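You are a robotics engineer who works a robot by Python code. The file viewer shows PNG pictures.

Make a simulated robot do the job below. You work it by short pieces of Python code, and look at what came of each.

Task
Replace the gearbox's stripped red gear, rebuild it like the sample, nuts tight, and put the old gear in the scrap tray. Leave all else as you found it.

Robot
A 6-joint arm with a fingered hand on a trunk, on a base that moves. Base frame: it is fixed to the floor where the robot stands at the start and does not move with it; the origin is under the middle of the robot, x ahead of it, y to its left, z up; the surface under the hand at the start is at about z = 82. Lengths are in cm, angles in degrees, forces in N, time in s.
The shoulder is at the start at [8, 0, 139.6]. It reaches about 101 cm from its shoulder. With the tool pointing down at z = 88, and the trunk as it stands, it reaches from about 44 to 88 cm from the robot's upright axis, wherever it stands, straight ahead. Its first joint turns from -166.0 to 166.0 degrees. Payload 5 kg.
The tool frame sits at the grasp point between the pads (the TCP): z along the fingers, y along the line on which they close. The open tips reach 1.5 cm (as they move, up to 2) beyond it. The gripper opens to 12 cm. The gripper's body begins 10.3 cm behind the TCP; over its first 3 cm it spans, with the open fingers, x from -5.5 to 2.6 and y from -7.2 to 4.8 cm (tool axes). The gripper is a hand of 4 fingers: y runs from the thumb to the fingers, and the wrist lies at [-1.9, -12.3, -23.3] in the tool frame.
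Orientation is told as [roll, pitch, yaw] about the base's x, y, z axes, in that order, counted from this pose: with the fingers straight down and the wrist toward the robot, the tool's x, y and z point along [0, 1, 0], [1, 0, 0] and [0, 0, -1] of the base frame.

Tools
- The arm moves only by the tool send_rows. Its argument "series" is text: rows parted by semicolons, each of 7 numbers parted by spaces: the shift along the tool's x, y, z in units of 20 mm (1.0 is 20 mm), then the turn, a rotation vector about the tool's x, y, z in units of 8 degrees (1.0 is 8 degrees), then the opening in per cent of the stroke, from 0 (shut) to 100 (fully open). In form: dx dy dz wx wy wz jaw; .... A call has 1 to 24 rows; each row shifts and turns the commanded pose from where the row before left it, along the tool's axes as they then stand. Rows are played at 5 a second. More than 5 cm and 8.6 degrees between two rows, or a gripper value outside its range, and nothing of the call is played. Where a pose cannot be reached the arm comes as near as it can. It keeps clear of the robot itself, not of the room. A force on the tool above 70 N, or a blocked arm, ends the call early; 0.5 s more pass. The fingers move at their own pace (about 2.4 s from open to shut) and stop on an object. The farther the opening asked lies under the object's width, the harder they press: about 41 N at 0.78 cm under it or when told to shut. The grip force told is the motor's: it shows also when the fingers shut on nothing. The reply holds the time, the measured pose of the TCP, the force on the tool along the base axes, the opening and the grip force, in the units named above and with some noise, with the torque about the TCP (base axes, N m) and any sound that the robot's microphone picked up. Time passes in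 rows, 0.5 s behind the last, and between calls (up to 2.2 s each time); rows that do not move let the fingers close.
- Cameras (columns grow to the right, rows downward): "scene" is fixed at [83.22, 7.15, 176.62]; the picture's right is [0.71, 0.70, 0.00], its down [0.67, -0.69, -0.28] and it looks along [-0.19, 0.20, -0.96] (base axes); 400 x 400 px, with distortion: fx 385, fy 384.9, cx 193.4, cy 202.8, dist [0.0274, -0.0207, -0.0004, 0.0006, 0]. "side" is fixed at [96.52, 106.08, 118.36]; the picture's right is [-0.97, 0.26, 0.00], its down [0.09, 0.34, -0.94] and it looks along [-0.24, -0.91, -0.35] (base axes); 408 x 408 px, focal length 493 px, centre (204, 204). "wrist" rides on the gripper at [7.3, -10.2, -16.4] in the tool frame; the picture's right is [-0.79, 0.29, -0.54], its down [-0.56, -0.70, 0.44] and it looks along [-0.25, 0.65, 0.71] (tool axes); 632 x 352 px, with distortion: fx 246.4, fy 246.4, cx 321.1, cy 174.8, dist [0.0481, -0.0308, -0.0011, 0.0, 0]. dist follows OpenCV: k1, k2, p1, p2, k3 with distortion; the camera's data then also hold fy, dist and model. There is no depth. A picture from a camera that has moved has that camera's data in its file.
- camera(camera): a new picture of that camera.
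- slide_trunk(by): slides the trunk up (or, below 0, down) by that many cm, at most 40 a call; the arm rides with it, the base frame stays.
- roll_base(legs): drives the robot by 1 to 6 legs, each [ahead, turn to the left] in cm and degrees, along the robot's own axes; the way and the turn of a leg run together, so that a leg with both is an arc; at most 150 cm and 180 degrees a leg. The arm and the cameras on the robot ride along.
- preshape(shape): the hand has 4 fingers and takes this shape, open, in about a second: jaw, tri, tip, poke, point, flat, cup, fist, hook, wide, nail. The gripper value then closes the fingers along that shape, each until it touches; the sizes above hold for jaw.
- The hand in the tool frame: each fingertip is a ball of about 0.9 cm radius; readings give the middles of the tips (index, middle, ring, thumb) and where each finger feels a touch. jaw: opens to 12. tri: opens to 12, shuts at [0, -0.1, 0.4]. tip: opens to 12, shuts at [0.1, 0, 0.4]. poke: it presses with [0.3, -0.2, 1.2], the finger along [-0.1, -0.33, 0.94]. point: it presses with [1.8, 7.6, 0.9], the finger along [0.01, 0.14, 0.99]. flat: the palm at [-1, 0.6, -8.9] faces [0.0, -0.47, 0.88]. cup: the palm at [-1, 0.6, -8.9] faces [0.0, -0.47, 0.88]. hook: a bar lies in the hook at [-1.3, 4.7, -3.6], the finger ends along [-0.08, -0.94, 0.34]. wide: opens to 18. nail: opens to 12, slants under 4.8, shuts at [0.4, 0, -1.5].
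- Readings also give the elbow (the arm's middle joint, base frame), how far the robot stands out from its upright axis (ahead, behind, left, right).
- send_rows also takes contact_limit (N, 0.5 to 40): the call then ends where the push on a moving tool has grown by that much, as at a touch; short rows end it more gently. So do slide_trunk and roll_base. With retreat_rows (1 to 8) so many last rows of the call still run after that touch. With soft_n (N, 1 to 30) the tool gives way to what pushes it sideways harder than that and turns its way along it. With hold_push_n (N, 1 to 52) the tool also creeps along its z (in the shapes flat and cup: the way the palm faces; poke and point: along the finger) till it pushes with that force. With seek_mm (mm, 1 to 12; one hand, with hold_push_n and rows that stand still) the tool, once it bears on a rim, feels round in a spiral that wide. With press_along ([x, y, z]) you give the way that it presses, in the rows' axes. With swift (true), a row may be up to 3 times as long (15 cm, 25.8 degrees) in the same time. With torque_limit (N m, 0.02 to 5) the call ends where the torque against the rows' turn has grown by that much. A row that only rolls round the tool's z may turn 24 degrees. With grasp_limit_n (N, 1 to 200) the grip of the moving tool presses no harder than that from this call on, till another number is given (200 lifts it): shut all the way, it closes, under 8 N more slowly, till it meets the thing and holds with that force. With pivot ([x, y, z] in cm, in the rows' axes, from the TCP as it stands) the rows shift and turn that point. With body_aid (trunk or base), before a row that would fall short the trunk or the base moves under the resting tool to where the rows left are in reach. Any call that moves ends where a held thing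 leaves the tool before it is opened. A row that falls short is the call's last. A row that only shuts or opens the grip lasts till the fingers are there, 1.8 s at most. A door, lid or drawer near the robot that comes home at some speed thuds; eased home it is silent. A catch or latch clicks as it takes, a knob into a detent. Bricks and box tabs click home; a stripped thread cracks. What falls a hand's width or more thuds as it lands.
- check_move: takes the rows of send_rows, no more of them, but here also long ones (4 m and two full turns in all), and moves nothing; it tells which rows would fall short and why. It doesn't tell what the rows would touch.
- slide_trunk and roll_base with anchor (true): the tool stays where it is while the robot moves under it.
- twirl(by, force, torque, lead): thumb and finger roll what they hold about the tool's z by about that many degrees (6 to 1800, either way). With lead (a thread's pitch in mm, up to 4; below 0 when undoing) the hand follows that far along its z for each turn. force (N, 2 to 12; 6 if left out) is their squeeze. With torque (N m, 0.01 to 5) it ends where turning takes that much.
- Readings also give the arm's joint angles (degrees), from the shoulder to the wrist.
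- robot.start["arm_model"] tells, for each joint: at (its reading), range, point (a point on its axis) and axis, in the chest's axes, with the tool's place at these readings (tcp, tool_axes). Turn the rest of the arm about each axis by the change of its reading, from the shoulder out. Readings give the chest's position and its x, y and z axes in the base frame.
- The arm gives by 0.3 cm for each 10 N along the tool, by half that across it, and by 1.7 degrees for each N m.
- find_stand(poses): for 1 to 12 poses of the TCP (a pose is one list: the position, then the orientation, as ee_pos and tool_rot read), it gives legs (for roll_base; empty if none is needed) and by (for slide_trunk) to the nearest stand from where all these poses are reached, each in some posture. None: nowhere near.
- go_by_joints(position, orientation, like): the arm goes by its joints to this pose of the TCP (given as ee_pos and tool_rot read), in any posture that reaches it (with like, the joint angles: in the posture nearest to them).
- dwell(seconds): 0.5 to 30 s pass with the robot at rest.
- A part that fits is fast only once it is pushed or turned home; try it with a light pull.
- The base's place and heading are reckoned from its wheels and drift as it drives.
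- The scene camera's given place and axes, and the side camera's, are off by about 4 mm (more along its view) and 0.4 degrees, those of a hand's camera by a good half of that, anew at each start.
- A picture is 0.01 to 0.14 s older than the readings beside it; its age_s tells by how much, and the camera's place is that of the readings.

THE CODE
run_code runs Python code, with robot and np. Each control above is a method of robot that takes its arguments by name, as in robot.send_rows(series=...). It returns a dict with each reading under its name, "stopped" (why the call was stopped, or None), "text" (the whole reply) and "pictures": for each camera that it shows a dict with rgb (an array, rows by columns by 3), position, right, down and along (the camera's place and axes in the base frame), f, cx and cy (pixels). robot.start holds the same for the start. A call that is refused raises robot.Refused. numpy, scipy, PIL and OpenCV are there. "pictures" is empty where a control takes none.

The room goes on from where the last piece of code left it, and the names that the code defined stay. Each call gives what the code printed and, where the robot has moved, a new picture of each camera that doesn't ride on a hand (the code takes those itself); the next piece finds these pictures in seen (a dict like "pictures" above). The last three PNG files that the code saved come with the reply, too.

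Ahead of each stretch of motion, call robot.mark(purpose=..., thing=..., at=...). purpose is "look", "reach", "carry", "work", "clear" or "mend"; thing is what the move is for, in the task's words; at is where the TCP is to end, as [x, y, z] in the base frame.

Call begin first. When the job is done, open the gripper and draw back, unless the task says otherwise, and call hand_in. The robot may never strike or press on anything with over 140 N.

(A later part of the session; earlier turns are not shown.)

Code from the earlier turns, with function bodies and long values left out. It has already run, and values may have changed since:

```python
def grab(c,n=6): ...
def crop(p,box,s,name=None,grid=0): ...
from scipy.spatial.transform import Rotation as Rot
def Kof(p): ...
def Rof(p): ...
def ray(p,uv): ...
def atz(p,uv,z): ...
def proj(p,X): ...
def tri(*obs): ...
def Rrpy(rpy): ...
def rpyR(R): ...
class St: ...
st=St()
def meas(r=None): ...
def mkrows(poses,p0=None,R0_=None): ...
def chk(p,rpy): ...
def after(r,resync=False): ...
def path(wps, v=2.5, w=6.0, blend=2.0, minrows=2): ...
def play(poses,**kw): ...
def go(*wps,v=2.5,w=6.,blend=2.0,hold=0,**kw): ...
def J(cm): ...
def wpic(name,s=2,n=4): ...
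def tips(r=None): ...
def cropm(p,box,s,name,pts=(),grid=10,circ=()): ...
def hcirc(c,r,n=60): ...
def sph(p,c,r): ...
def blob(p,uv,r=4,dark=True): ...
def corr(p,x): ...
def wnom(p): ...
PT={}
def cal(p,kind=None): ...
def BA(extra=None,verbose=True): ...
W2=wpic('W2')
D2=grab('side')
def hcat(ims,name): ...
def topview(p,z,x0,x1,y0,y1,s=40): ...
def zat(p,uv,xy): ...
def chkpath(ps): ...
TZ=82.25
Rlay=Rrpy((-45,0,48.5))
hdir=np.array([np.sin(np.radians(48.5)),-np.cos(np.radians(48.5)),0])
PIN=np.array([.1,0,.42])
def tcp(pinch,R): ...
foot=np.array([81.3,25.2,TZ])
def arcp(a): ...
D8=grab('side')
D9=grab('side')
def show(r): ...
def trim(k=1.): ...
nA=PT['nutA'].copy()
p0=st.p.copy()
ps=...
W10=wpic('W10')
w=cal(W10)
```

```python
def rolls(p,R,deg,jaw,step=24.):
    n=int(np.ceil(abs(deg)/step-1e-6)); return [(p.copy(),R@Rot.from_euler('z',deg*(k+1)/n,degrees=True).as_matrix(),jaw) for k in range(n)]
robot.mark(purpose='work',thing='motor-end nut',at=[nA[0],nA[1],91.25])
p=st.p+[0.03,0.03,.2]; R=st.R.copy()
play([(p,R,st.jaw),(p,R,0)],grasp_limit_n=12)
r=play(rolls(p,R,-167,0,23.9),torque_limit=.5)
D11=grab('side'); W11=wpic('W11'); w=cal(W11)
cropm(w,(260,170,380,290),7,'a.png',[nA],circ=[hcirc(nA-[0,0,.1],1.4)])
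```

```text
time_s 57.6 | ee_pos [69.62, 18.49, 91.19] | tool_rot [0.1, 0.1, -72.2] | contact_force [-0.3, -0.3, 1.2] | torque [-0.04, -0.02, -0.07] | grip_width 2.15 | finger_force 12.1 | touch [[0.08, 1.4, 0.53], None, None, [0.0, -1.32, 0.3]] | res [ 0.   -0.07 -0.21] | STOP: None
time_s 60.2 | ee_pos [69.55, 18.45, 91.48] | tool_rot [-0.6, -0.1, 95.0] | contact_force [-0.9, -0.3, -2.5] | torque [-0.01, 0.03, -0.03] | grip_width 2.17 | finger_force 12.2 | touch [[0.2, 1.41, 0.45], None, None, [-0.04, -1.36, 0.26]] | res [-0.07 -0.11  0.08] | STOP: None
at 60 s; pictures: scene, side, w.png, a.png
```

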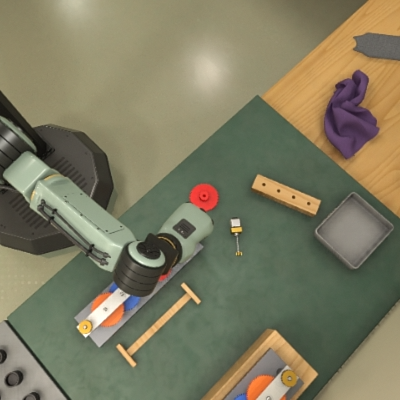

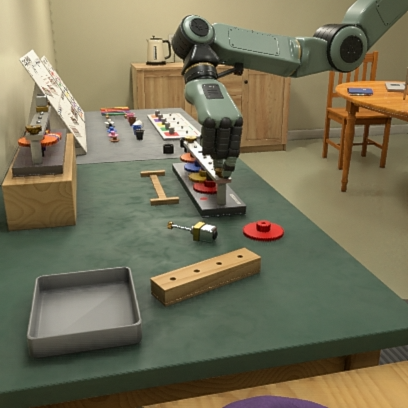

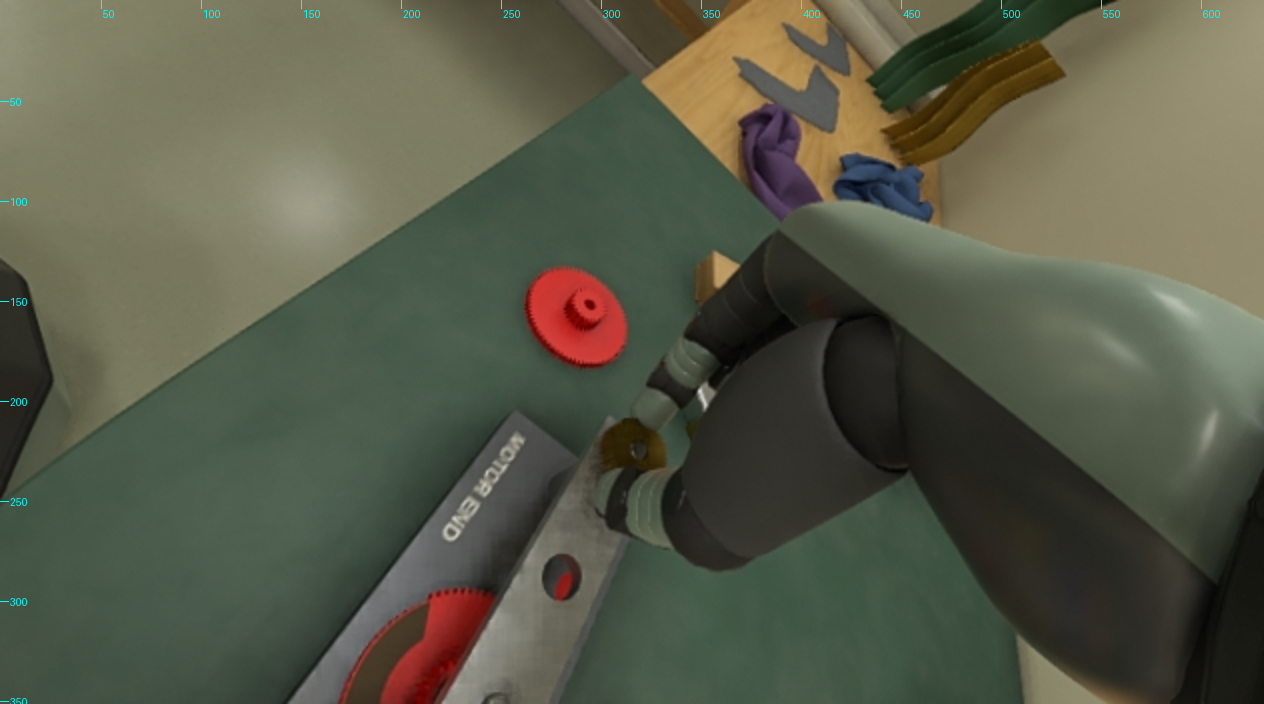

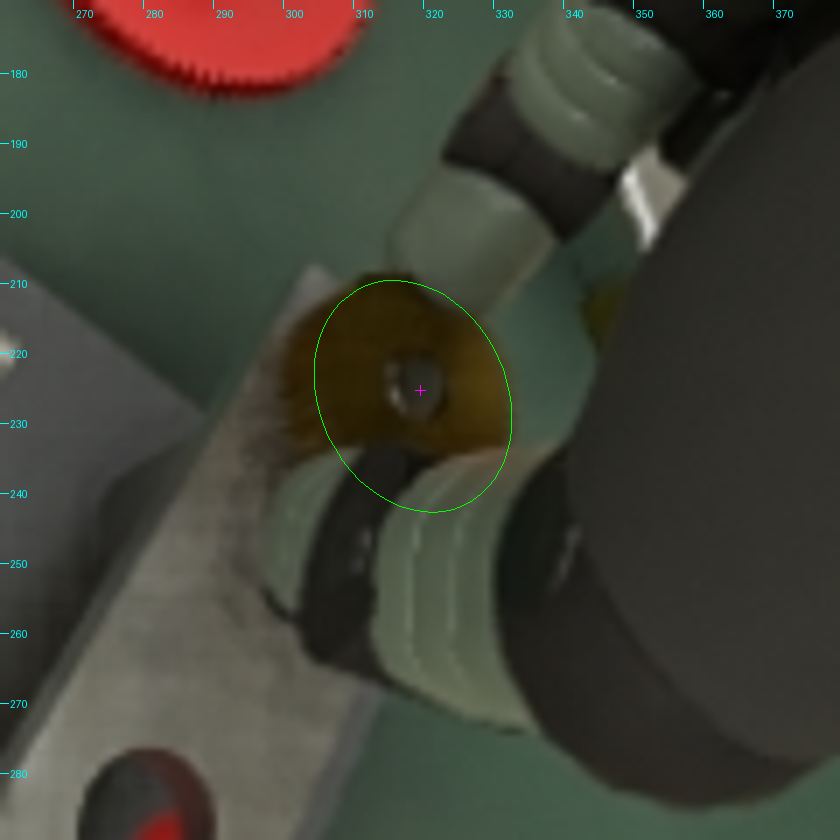

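```python
def cycle(deg,dz,jopen=J(2.8),**kw):
    p,R=st.p.copy(),st.R.copy()
    a=[(p,R,jopen)]+rolls(p,R,-deg,jopen,23.9); R1=a[-1][1]; p1=p+[0,0,dz]
    a+=[(p1,R1,jopen),(p1,R1,0)]+rolls(p1,R1,deg,0,23.9)
    return play(a,**kw)
Dn=[D11];Wn=[W11]
for i in range(2):
    r=cycle(-167,.05)
    Dn.append(grab('side')); Wn.append(wpic('Wn'))
    if r['stopped'] or r.get('heard'): break
hcat([crop(x,(205,155,240,190),12,None,5) for x in Dn],'c.png')
hcat([crop(x,(290,195,345,250),8,None,10) for x in Wn],'a.png')
```

```text
time_s 67.0 | ee_pos [69.43, 18.49, 91.48] | tool_rot [-0.1, -0.3, 95.1] | contact_force [-3.7, 2.5, 0.8] | torque [0.07, 0.0, 0.0] | grip_width 2.19 | finger_force 11.6 | touch [[-0.03, 1.31, 0.51], None, None, [0.05, -1.39, 0.36]] | res [-0.19 -0.07  0.03] | STOP: None
time_s 73.7 | ee_pos [69.51, 18.51, 91.61] | tool_rot [-0.4, -0.3, 95.1] | contact_force [-1.5, 4.3, 0.3] | torque [0.08, 0.0, -0.02] | grip_width 1.8 | finger_force 11.8 | touch [[0.07, 1.29, 0.6], None, None, [0.07, -1.37, 0.43]] | res [-0.11 -0.05  0.11] | STOP: None
at 74 s; pictures: scene, side, w.png, c.png, a.png
```

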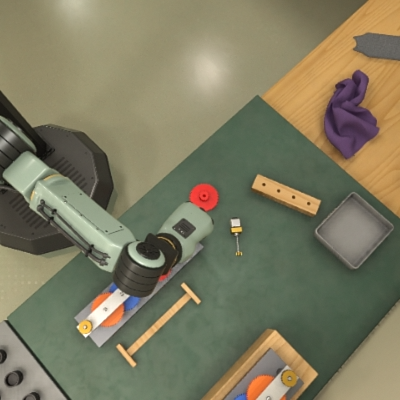

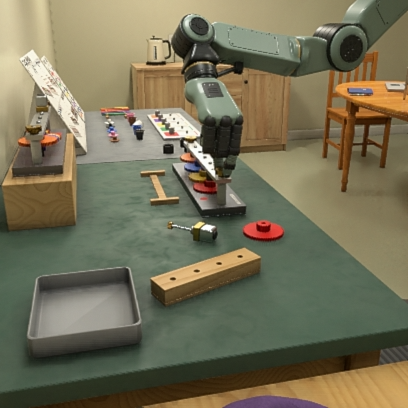

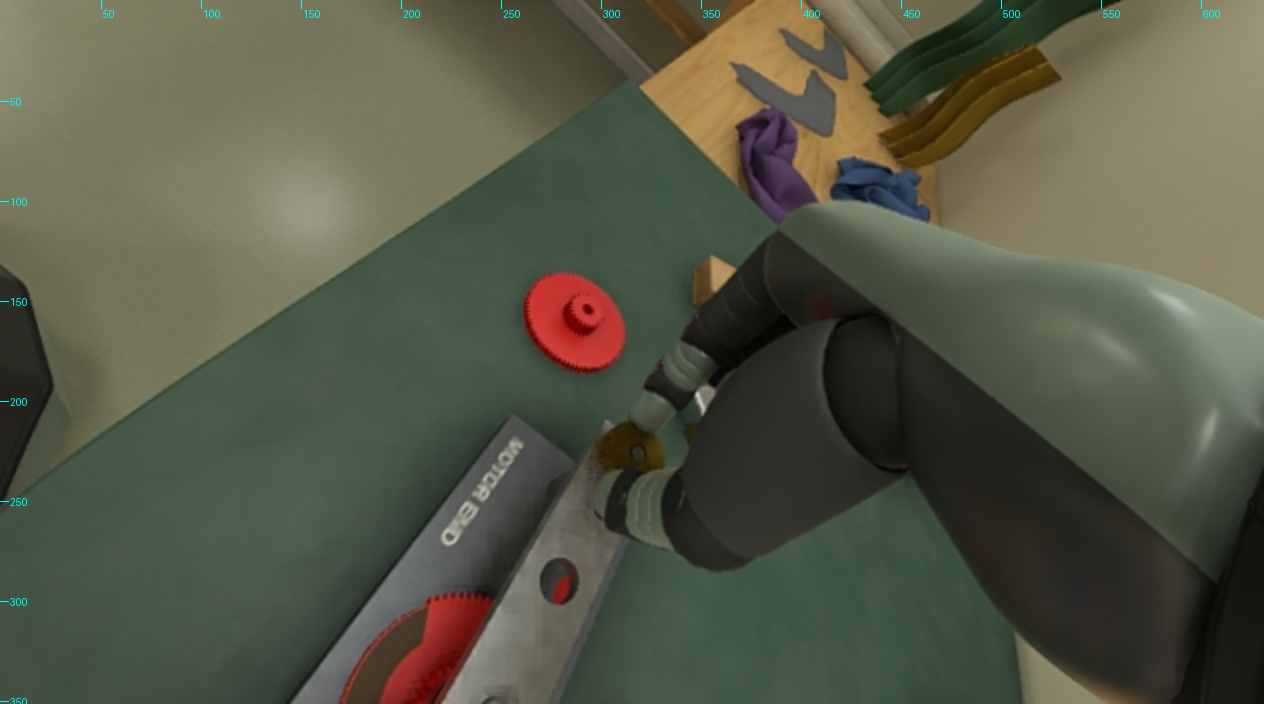

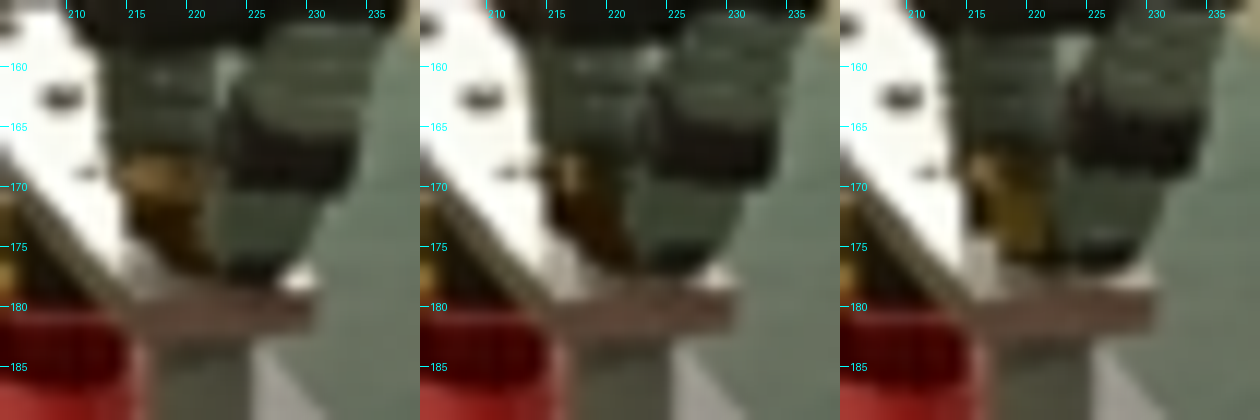

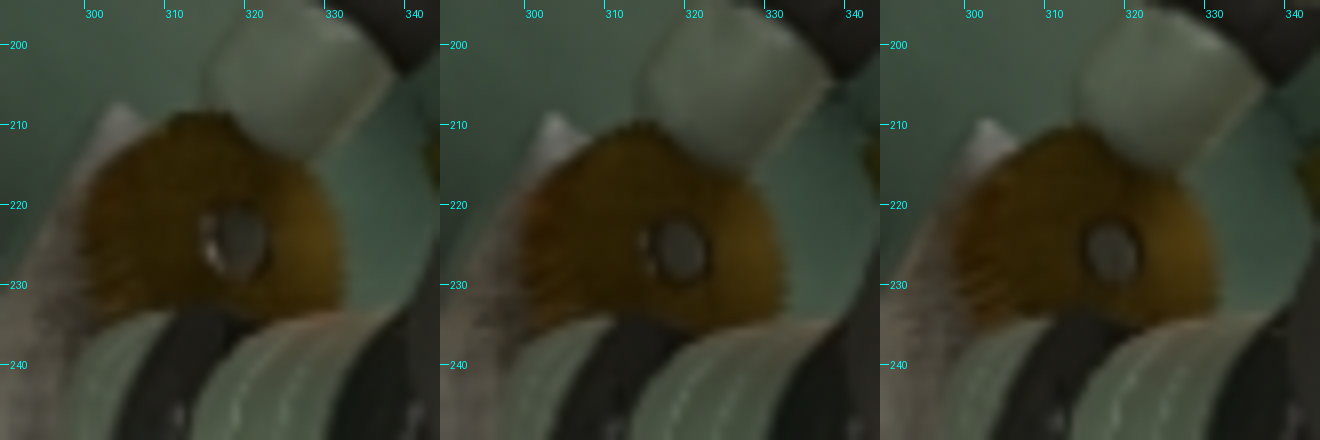

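```python
p,R=st.p.copy(),st.R.copy()
play([(p,R,J(3.2))]+rolls(p,R,95,J(3.2),23.9))
D12=grab('side',10); W12=wpic('W12',n=8)
hcat([crop(x,(208,160,236,186),22,None,2) for x in (D2,D12)],'c.png')
hcat([crop(x,(290,198,345,253),12,None,5) for x in (W2,W12)],'a.png')
print(meas()[0],W2['ee'][0])
```

```text
time_s 76.3 | ee_pos [69.53, 18.39, 91.59] | tool_rot [0.5, -0.5, 0.0] | contact_force [0.2, -0.1, 0.7] | torque [-0.03, -0.01, -0.01] | grip_width 3.24 | finger_force 0.0 | res [-0.09 -0.17  0.09] | STOP: None
[69.53 18.39 91.59] [69.67 18.58 91.1 ]
at 76 s; pictures: scene, side, w.png, c.png, a.png
```

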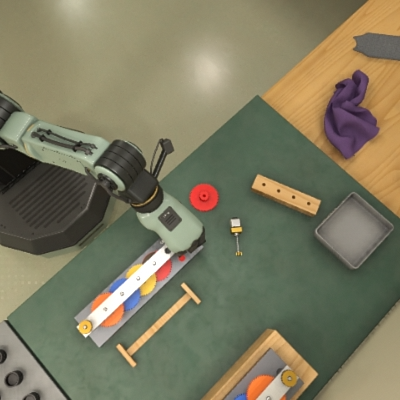

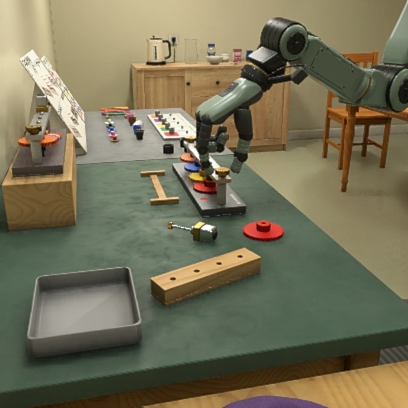

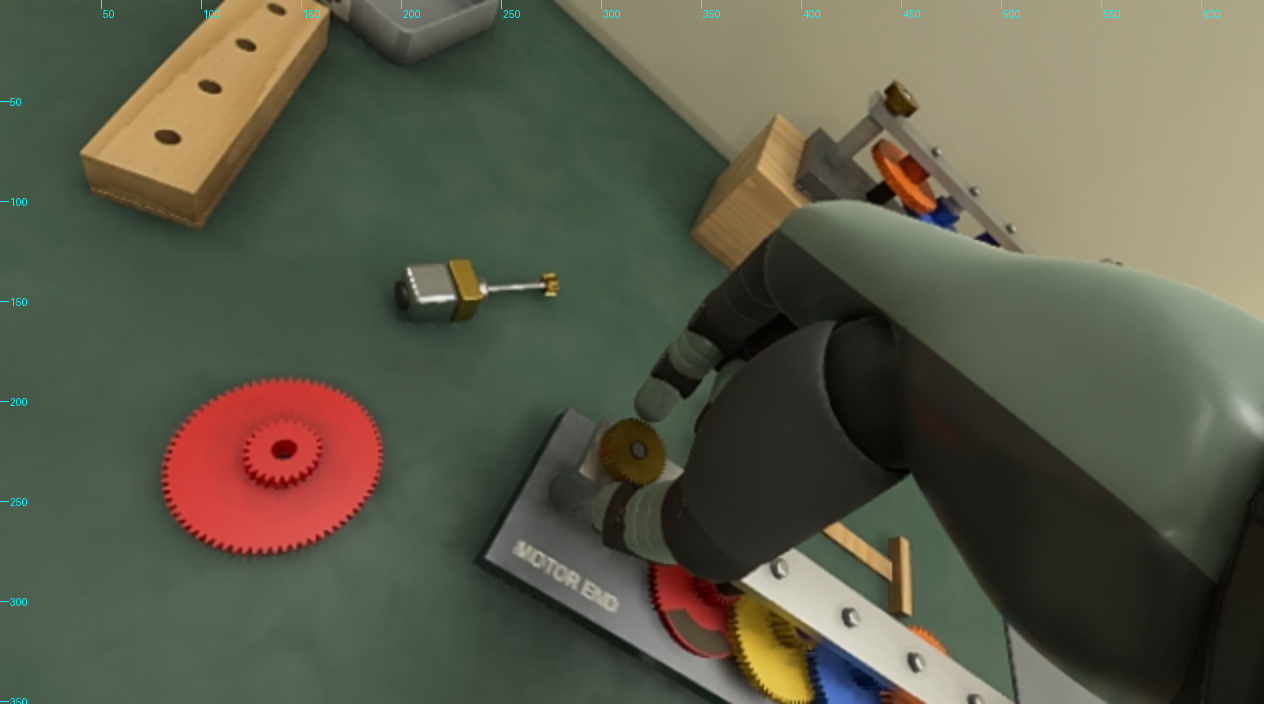

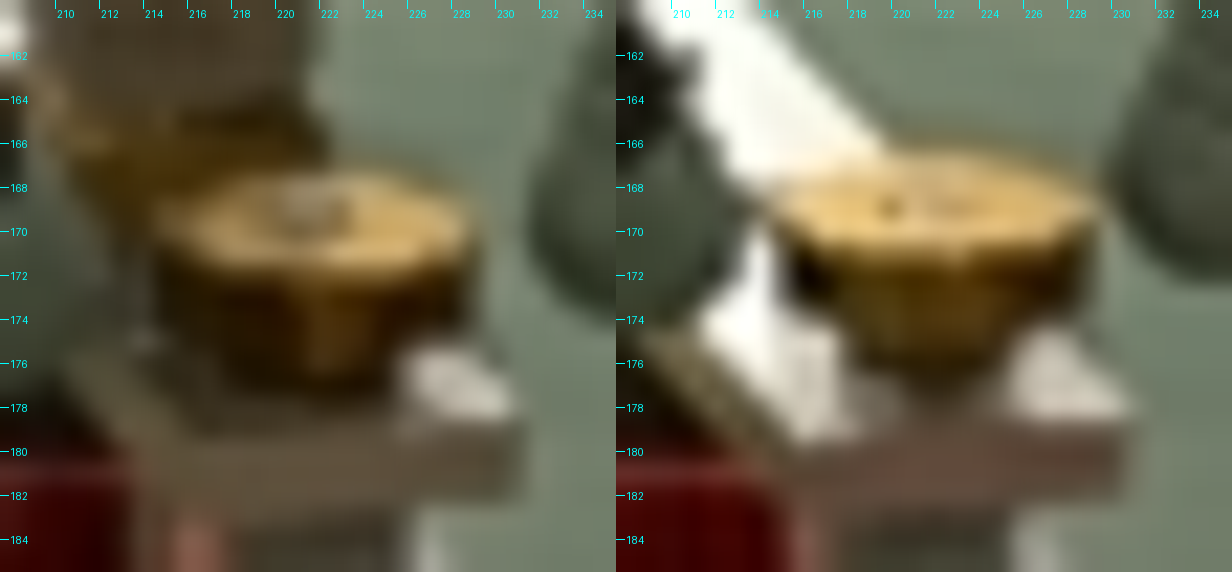

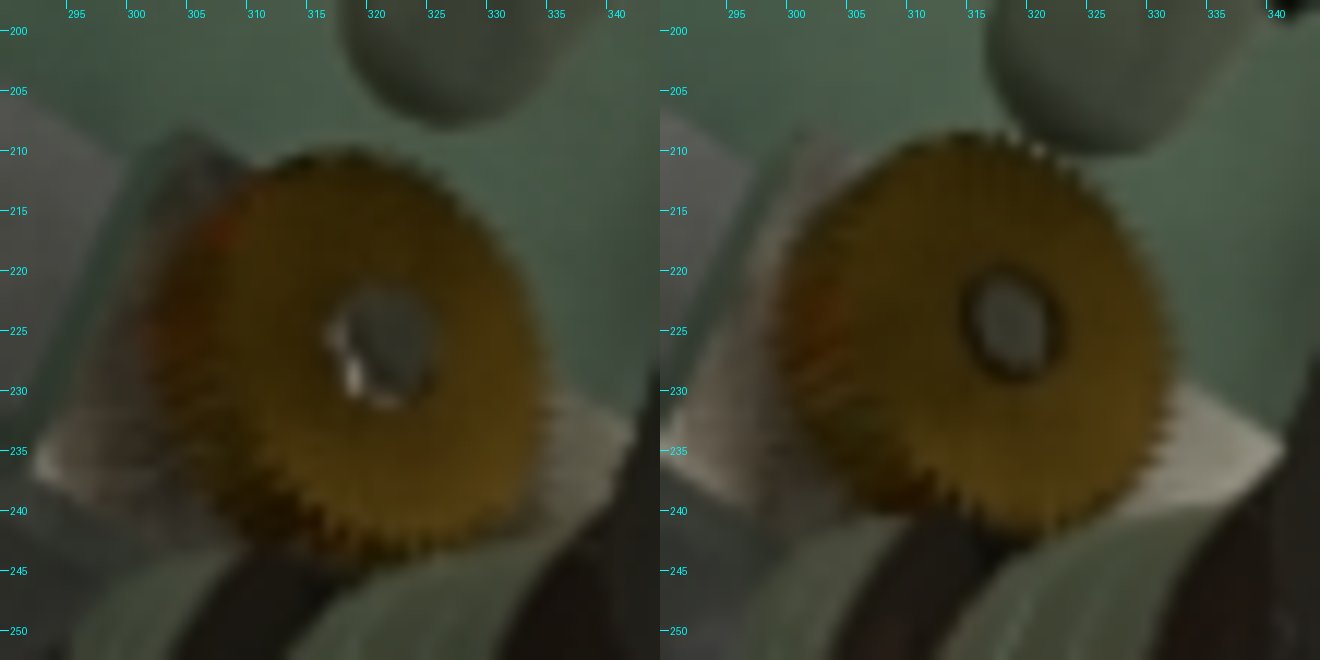

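```python
p=st.p+[0,.08,-.25]; R=st.R.copy()
a=rolls(st.p,R,90,J(2.9),23.9); R1=a[-1][1]
a+=[(p,R1,J(2.9)),(p,R1,0)]+rolls(p,R1,-191,0,23.9)
play(a)
turned=67+3*167+191
Dn=[grab('side')];Wn=[wpic('Wn')]
for i in range(3):
    r=cycle(-191,.04,J(2.9)); turned+=191
    Dn.append(grab('side')); Wn.append(wpic('Wn'))
    if r['stopped'] or r.get('heard'): break
hcat([crop(x,(208,155,236,190),12,None,5) for x in Dn],'c.png')
hcat([crop(x,(295,200,340,245),8,None,10) for x in Wn],'a.png'); print(turned)
```

```text
time_s 81.6 | ee_pos [69.53, 18.48, 91.42] | tool_rot [-0.6, -0.4, 101.1] | contact_force [-2.1, -0.3, 1.1] | torque [0.0, -0.02, -0.03] | grip_width 2.31 | finger_force 12.0 | touch [[0.13, 1.26, 0.39], None, None, [0.24, -1.36, 0.35]] | res [-0.09 -0.16  0.17] | STOP: None
time_s 88.9 | ee_pos [69.55, 18.47, 91.45] | tool_rot [-0.6, -0.2, 101.2] | contact_force [-2.5, -0.8, 0.9] | torque [-0.05, 0.03, -0.02] | grip_width 2.26 | finger_force 12.2 | touch [[0.09, 1.34, 0.33], None, None, [0.22, -1.38, 0.34]] | res [-0.07 -0.17  0.16] | STOP: None
time_s 96.4 | ee_pos [69.57, 18.46, 91.4] | tool_rot [-0.4, -0.2, 101.1] | contact_force [-2.5, -1.3, 1.2] | torque [-0.01, 0.0, -0.02] | grip_width 1.99 | finger_force 11.2 | touch [[0.09, 1.25, 0.49], None, None, [0.22, -1.24, 0.38]] | res [-0.05 -0.18  0.07] | STOP: None
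time_s 104.2 | ee_pos [69.41, 18.61, 91.38] | tool_rot [-0.5, -0.2, 101.4] | contact_force [-1.8, -1.3, 1.7] | torque [-0.01, 0.05, -0.03] | grip_width 2.28 | finger_force 12.1 | touch [[-0.01, 1.35, 0.45], None, None, [0.11, -1.45, 0.31]] | res [-0.21 -0.03  0.01] | STOP: None
1332
at 104 s; pictures: scene, side, w.png, c.png, a.png
```

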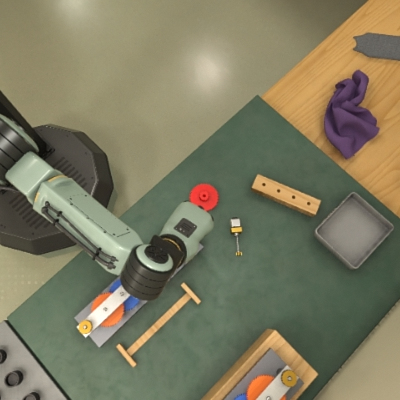

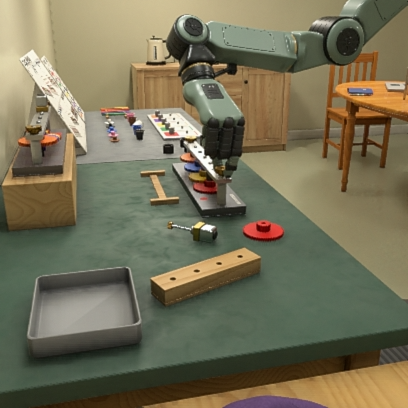

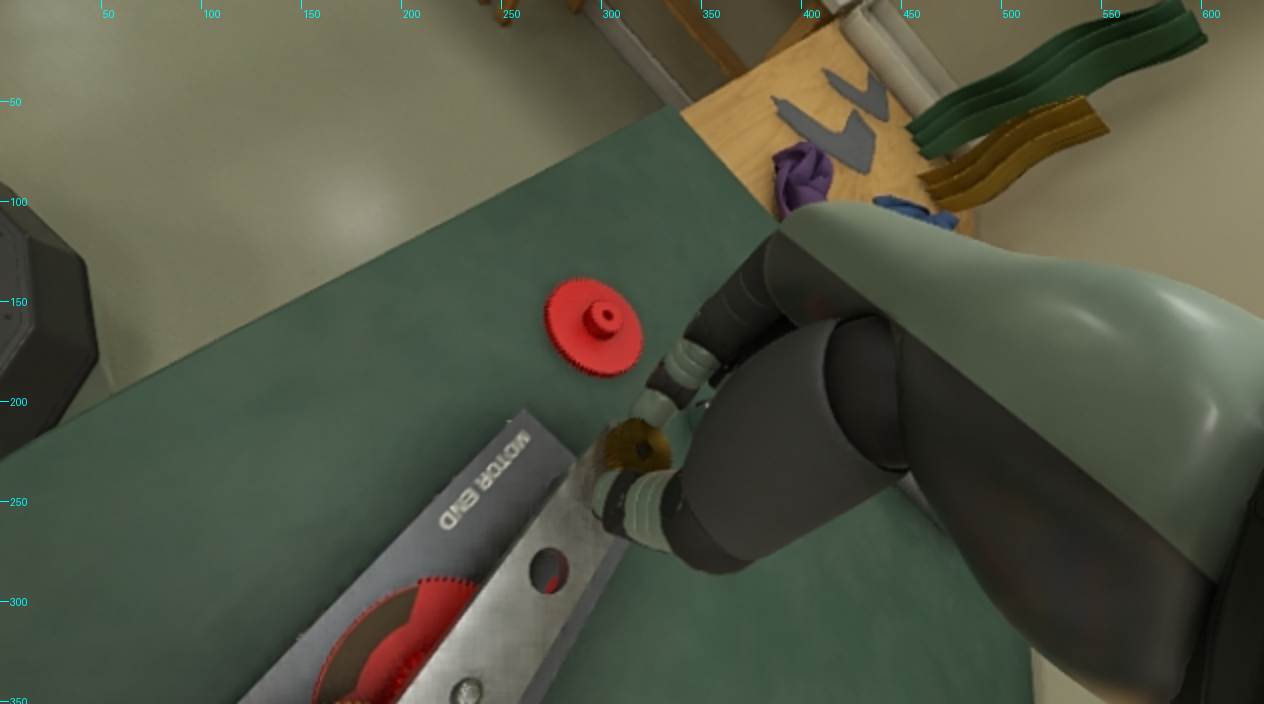

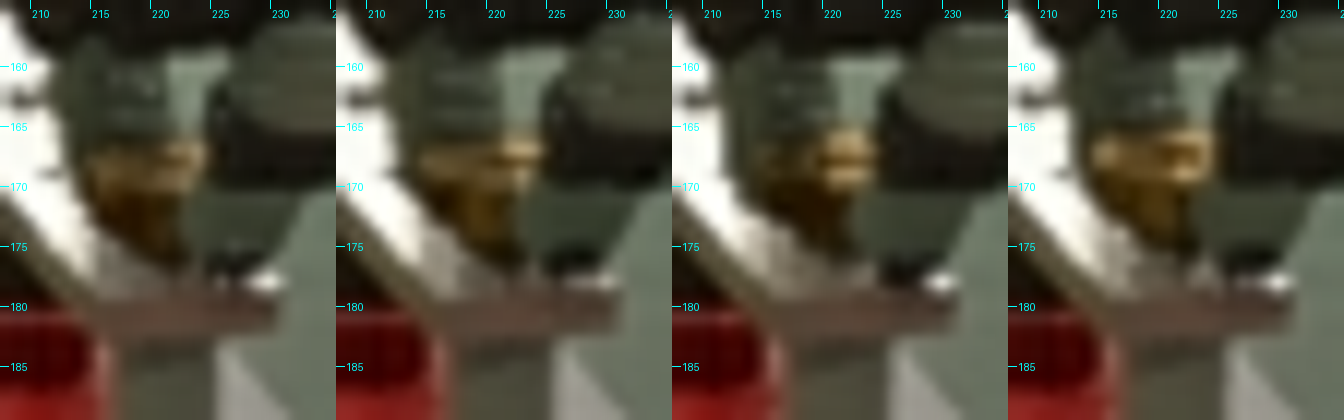

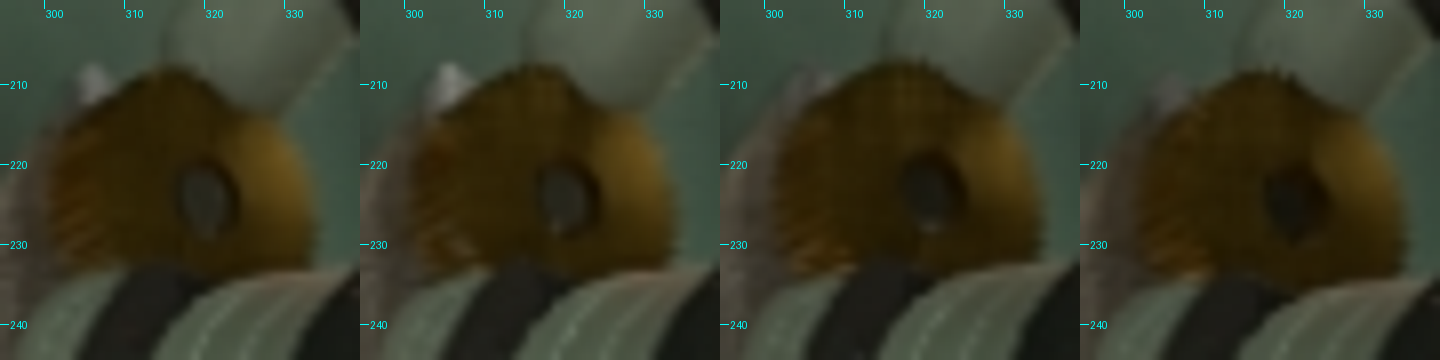

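```python
def pulltest(h=.5,lim=3):
    p,R=st.p.copy(),st.R.copy()
    r=robot.send_rows(series=mkrows([(p+[0,0,z],R,0) for z in np.linspace(h/3,h,3)]),contact_limit=lim)
    z0=meas()[0][2]; st.last=r
    if r['stopped']: st.p=p+[0,0,np.clip(meas(r)[0][2]-z0,0,.25)]
    else: st.p=p+[0,0,h]
    print('  pull:',r['ee_pos'],r['contact_force'],r['grip_width'],r.get('touch'),r.get('heard'),'HELD' if r['stopped'] else 'FREE')
    return not r['stopped']
zgrip=st.p[2]; Dn=[];Wn=[]
for i in range(4):
    free=pulltest()
    if free: break
    zgrip+=.07
    r=cycle(-191,zgrip-st.p[2],J(2.9)); turned+=191
    Dn.append(grab('side')); Wn.append(wpic('Wn'))
    if r['stopped'] or r.get('heard'): break
Dn.append(grab('side')); Wn.append(wpic('Wn'))
hcat([crop(x,(208,152,236,187),10,None,5) for x in Dn],'c.png')
hcat([crop(x,(295,200,340,245),6,None,10) for x in Wn],'a.png'); print(turned)
```

```text
pull: [69.43, 18.55, 91.47] [-2.4, -0.4, 0.8] 2.23 [[0.01, 1.27, 0.46], None, None, [-0.03, -1.44, 0.21]] None HELD
time_s 113.0 | ee_pos [69.47, 18.56, 91.43] | tool_rot [-0.5, -0.1, 101.3] | contact_force [-2.5, 0.1, 3.0] | torque [-0.02, 0.0, -0.03] | grip_width 2.08 | finger_force 11.8 | touch [[-0.05, 1.31, 0.52], None, None, [0.01, -1.45, 0.33]] | res [-0.15 -0.08 -0.01] | STOP: None
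  pull: [69.43, 18.47, 91.78] [-3.3, -0.5, -1.8] 2.1 [[-0.04, 1.31, 0.46], None, None, [-0.13, -1.41, 0.31]] None FREE
1523
at 114 s; pictures: scene, side, w.png, c.png, a.png
```

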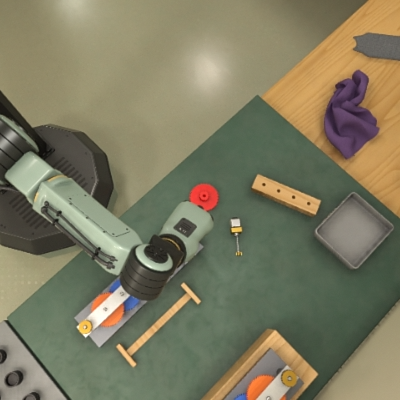

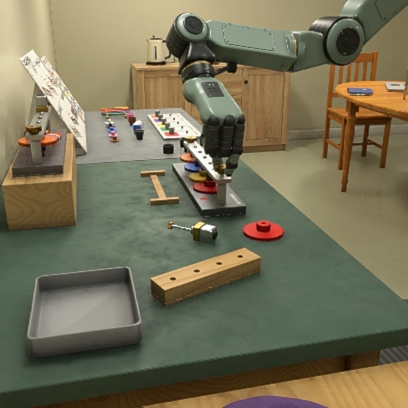

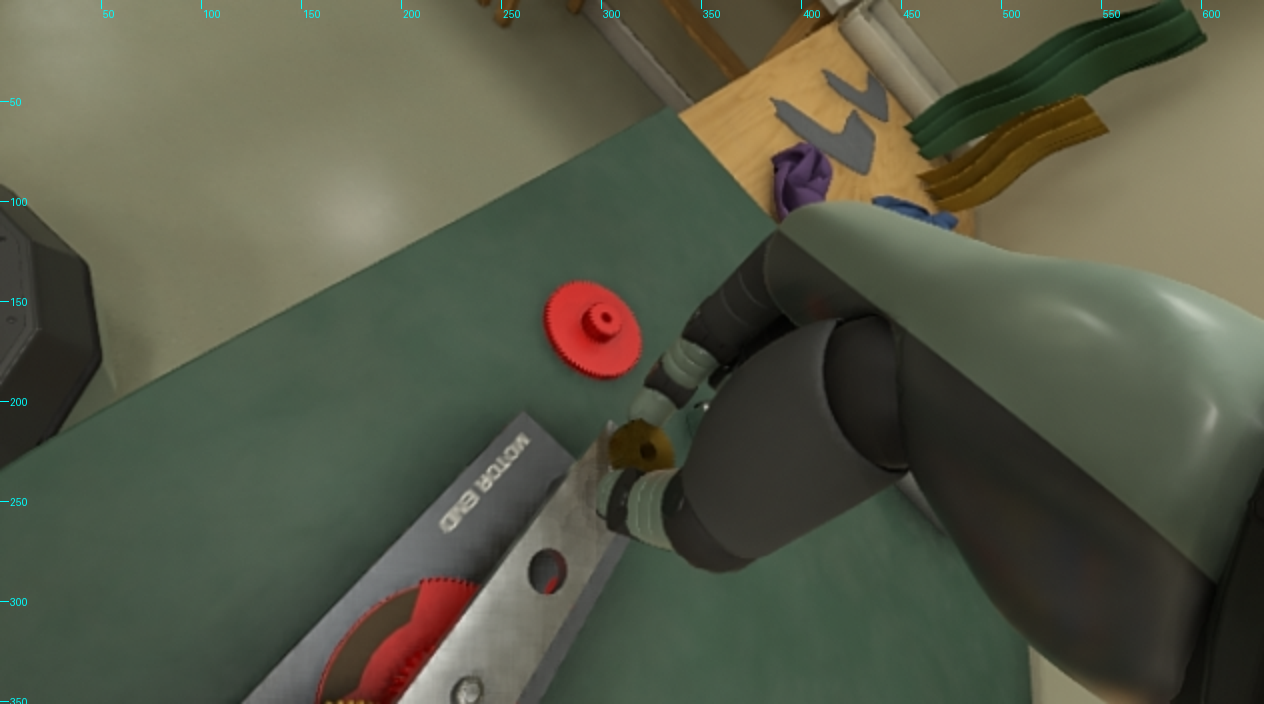

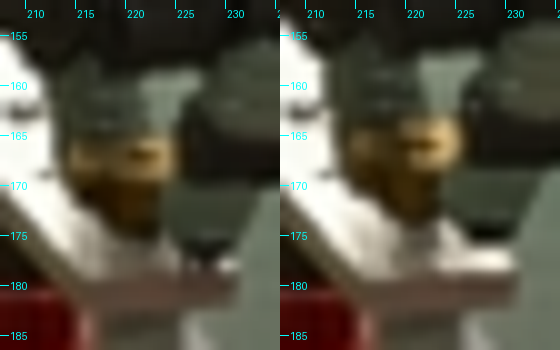

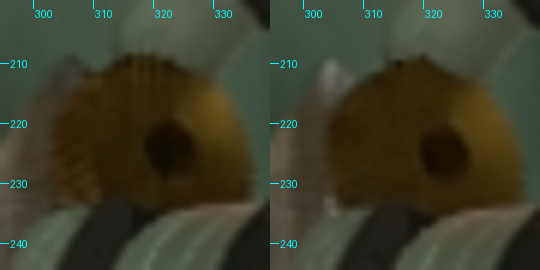

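```python
NUTA_FREE=meas(); 
robot.mark(purpose='carry',thing='motor-end nut',at=[59.5,24,83.6])
p,R=st.p.copy(),st.R.copy()
r=play([(p+[-.04,0,z],R,0) for z in (.3,.7,1.2,1.7)],contact_limit=7)
Wq=wpic('Wq'); Dq=grab('side')
hcat([crop(Dq,(205,140,240,187),14,None,5),crop(Wq,(285,190,355,260),9,None,10)],'c.png')
```

```text
time_s 115.3 | ee_pos [69.47, 18.34, 93.61] | tool_rot [-0.3, -0.1, 101.1] | contact_force [0.2, 0.3, 0.1] | torque [0.03, -0.02, 0.02] | grip_width 1.99 | finger_force 5.6 | touch [[-0.1, 1.28, 0.46], None, None, [-0.32, -1.43, 0.44]] | res [-0.11 -0.3  -0.03] | STOP: None
at 115 s; pictures: scene, side, w.png, c.png
```

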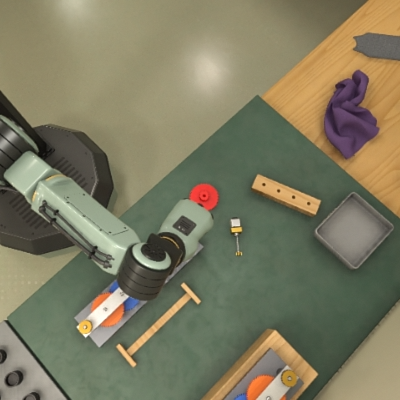

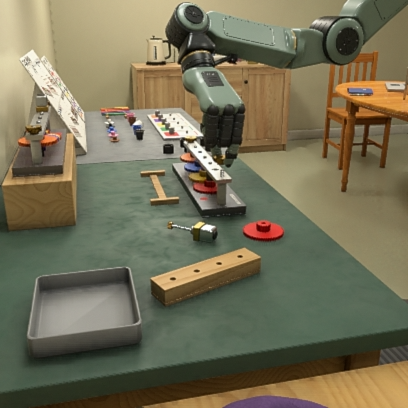

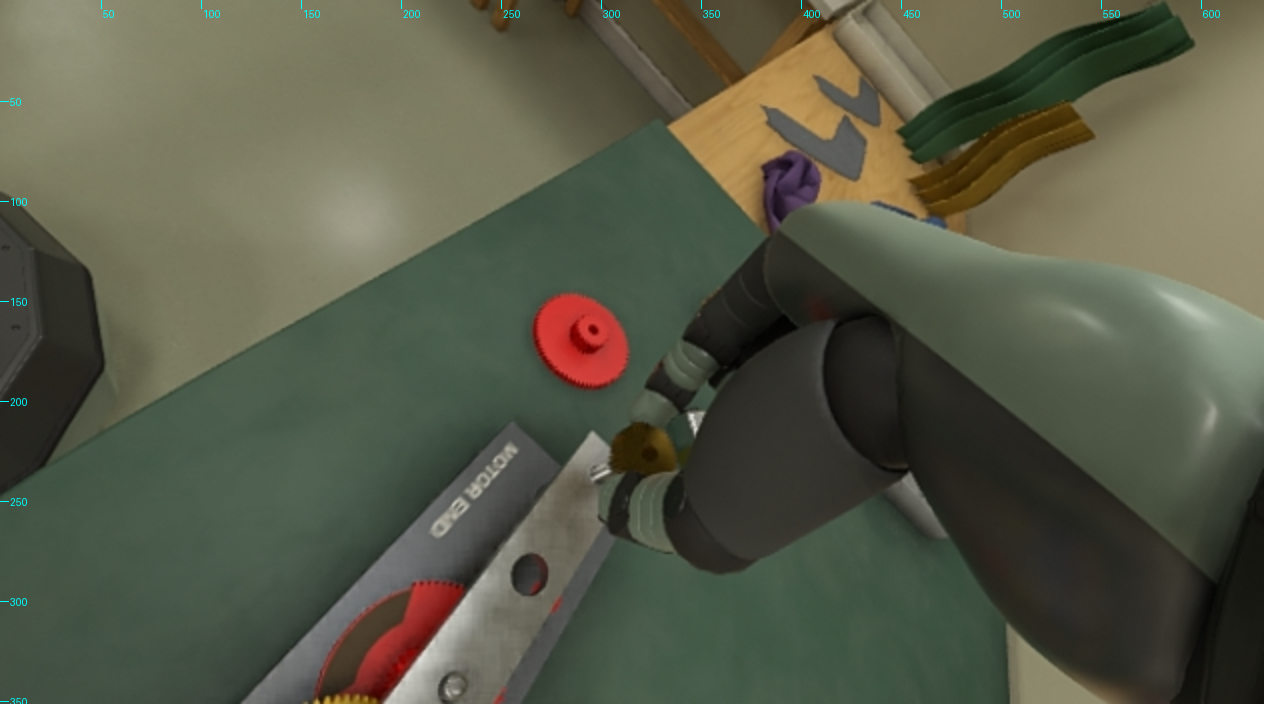

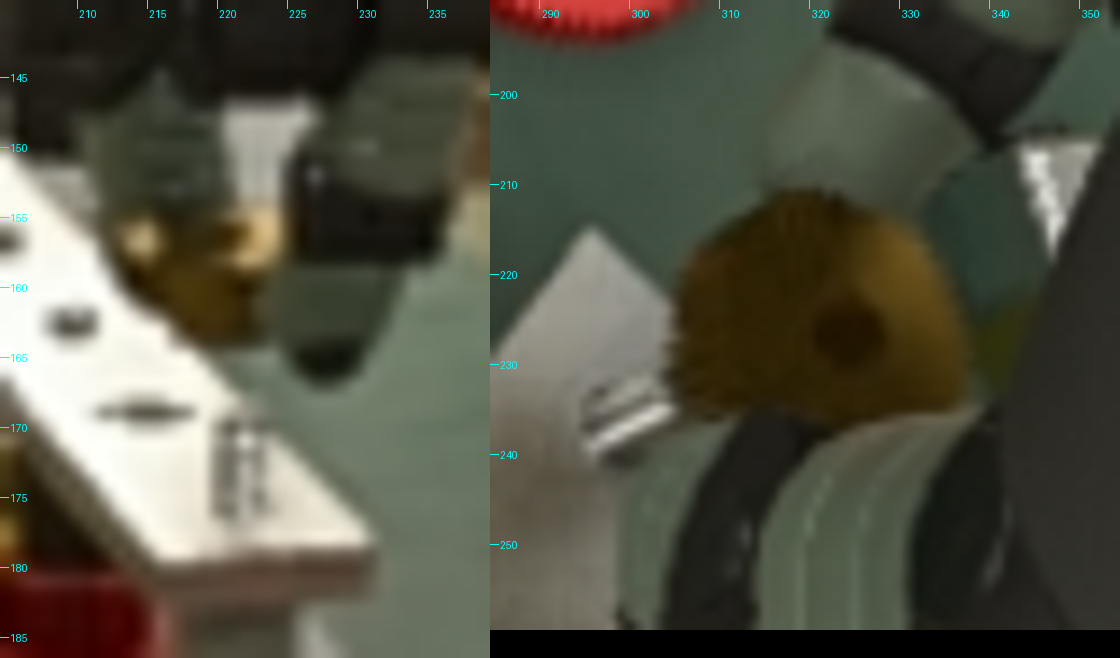

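```python
st.p=st.p+[-.08,-.17,0]
go(((64,22,93.5),(0,0,80)),((59.8,24,88),(0,0,55)),((59.6,24,84.4),(0,0,50)),v=2.2,w=6,grasp_limit_n=6)
p,R=st.p.copy(),st.R.copy()
r=play([(p-[0,0,z],R,0) for z in (.25,.5,.7,.9,1.1,1.3)],contact_limit=2)
Wq=wpic('Wq'); Dq=grab('side')
hcat([crop(Dq,(260,190,310,240),12,None,5),crop(Wq,(285,190,355,260),9,None,10)],'c.png')
```

```text
time_s 117.9 | ee_pos [59.77, 23.96, 84.35] | tool_rot [-0.2, -0.3, 50.0] | contact_force [0.5, -0.4, -0.3] | torque [0.0, 0.06, -0.03] | grip_width 2.02 | finger_force 2.9 | touch [[-0.14, 1.3, 0.44], None, None, [-0.13, -1.36, 0.42]] | res [ 0.17 -0.04 -0.05] | STOP: None
time_s 119.5 | ee_pos [59.84, 24.13, 83.58] | tool_rot [-0.2, -0.3, 50.0] | contact_force [0.1, 0.6, 0.0] | torque [0.03, -0.01, -0.02] | grip_width 2.06 | finger_force 3.2 | touch [[0.03, 1.49, 0.66], None, None, [-0.25, -1.41, 0.38]] | res [0. 0. 0.] | STOP: stopped in row 5: the force on the tool changed by as much as was asked; the commanded pose now lies on the row's line, as far along as the tool got
at 119 s; pictures: scene, side, w.png, c.png
```

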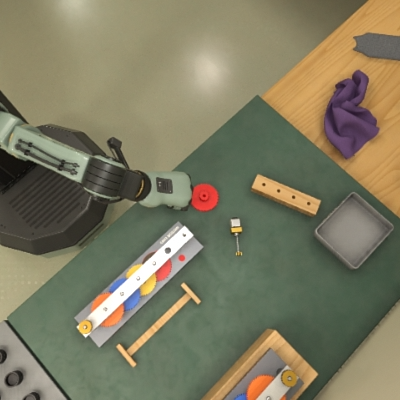

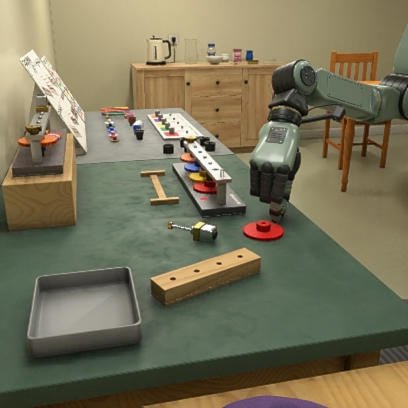

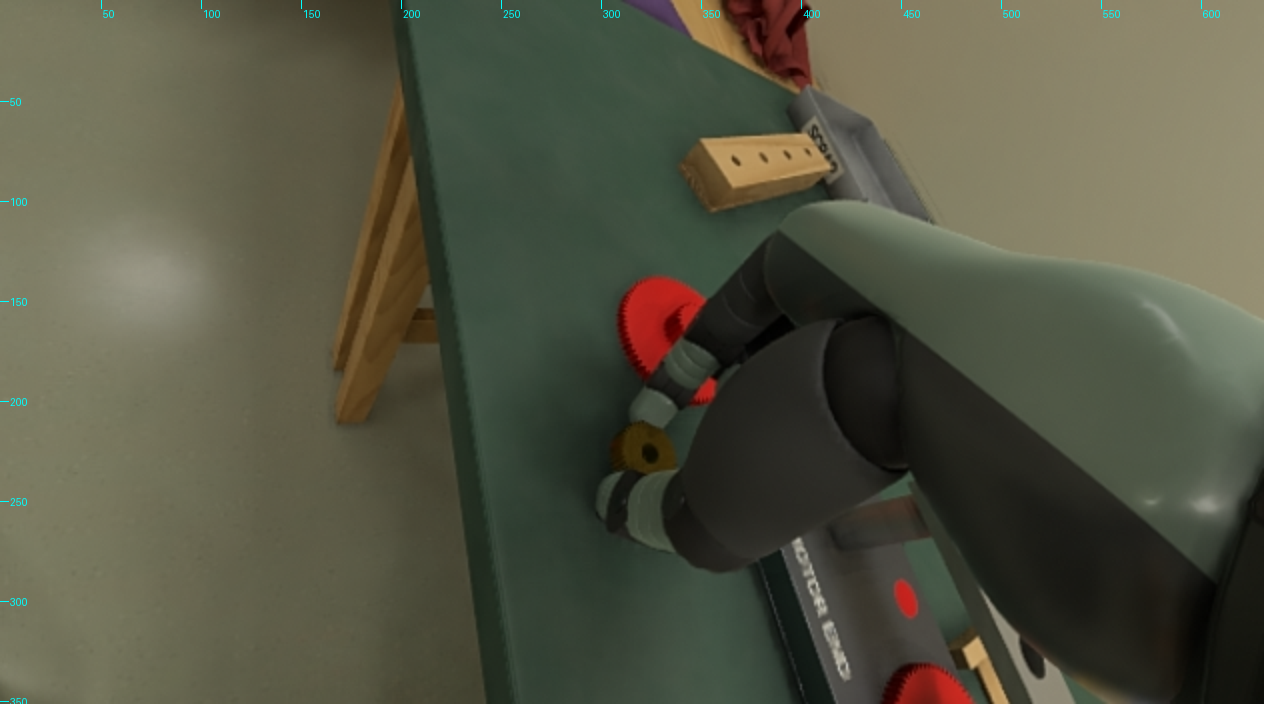

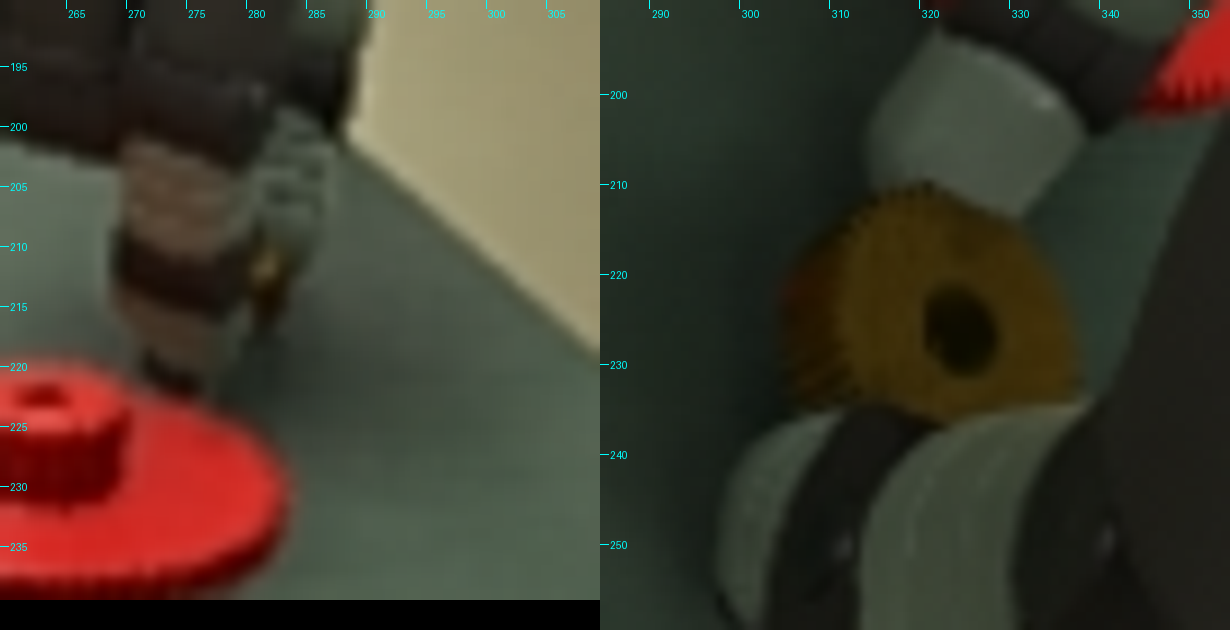

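```python
NUTA_PARK=meas()
p,R=st.p.copy(),st.R.copy()
robot.mark(purpose='clear',thing='motor-end nut',at=[59.8,24,88])
play([(p,R,J(3.0))],grasp_limit_n=12)
nB=PT['nutB'].copy()
robot.mark(purpose='reach',thing='far nut',at=[nB[0],nB[1],91.3])
ps=path([(p+[0,0,5],R),((61,19,95),(0,0,25)),((68,-8,97),(0,0,-75),J(3.4)),((nB[0],nB[1],95.5),(0,0,-85)),((nB[0],nB[1],91.4),(0,0,-85),J(3.2))],v=3,w=8,blend=1.5)
print(len(ps),chkpath(ps))
play(ps)
W13=wpic('W13'); w=cal(W13); D13=grab('side')
hcat([cropm(w,(280,185,360,265),9,'a.png',[nB-[0,0,.15]],circ=[hcirc(nB-[0,0,.25],1.4)]),crop(D13,(255,195,305,235),12,None,5)],'a.png')
print(st.last['text'])
```

```text
time_s 120.7 | ee_pos [59.83, 24.13, 83.58] | tool_rot [-0.1, -0.3, 50.3] | contact_force [0.6, 0.7, 1.3] | mean force [0.03, -0.39, 0.34] | torque [0.04, 0.0, 0.03] | grip_width 2.87 | finger_force 0.1 | touch [[0.42, 2.83, 1.64], None, None, None] | res [-0.01  0.    0.  ] | STOP: None
22 every row is in reach
time_s 125.5 | ee_pos [68.87, -10.44, 91.45] | tool_rot [0.0, 0.1, -84.9] | contact_force [0.5, 0.0, -0.5] | torque [0.0, 0.01, -0.01] | grip_width 3.08 | finger_force 0.0 | res [-0.08 -0.01  0.05] | STOP: None
time_s: 125.5
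ee_pos: [68.87, -10.44, 91.45]
tool_rot: [0.0, 0.1, -84.9]
contact_force: [0.5, 0.0, -0.5]
torque: [0.0, 0.01, -0.01]
grip_width: 3.08
finger_force: 0.0
shape: tip
fingertips: [[0.16, 2.48, 0.53], [-1.09, -0.41, -5.59], [-3.34, -0.81, -6.51], [0.07, -2.77, 0.43]]
joint angles: [-1.6, 31.5, 0.0, 78.3, -38.1, -103.8, 75.2]
elbow: [32.56, 0.77, 106.98]
joints allow a turn about the tool's z of: [30.0, -200.0]
trunk travel left (down, up): [-67.5, 16.5]
robot x, y, heading: [-0.13, -0.04, -0.2]
stands out: [76.9, 29.6, 33.8, 33.8]
chest position: [0.07, 0.11, 139.73]
chest axes: [[1.0, 0.0, -0.0002], [0.0, 1.0, 0.0], [0.0002, 0.0, 1.0]]
at 126 s; pictures: scene, side, w.png, a.png
```

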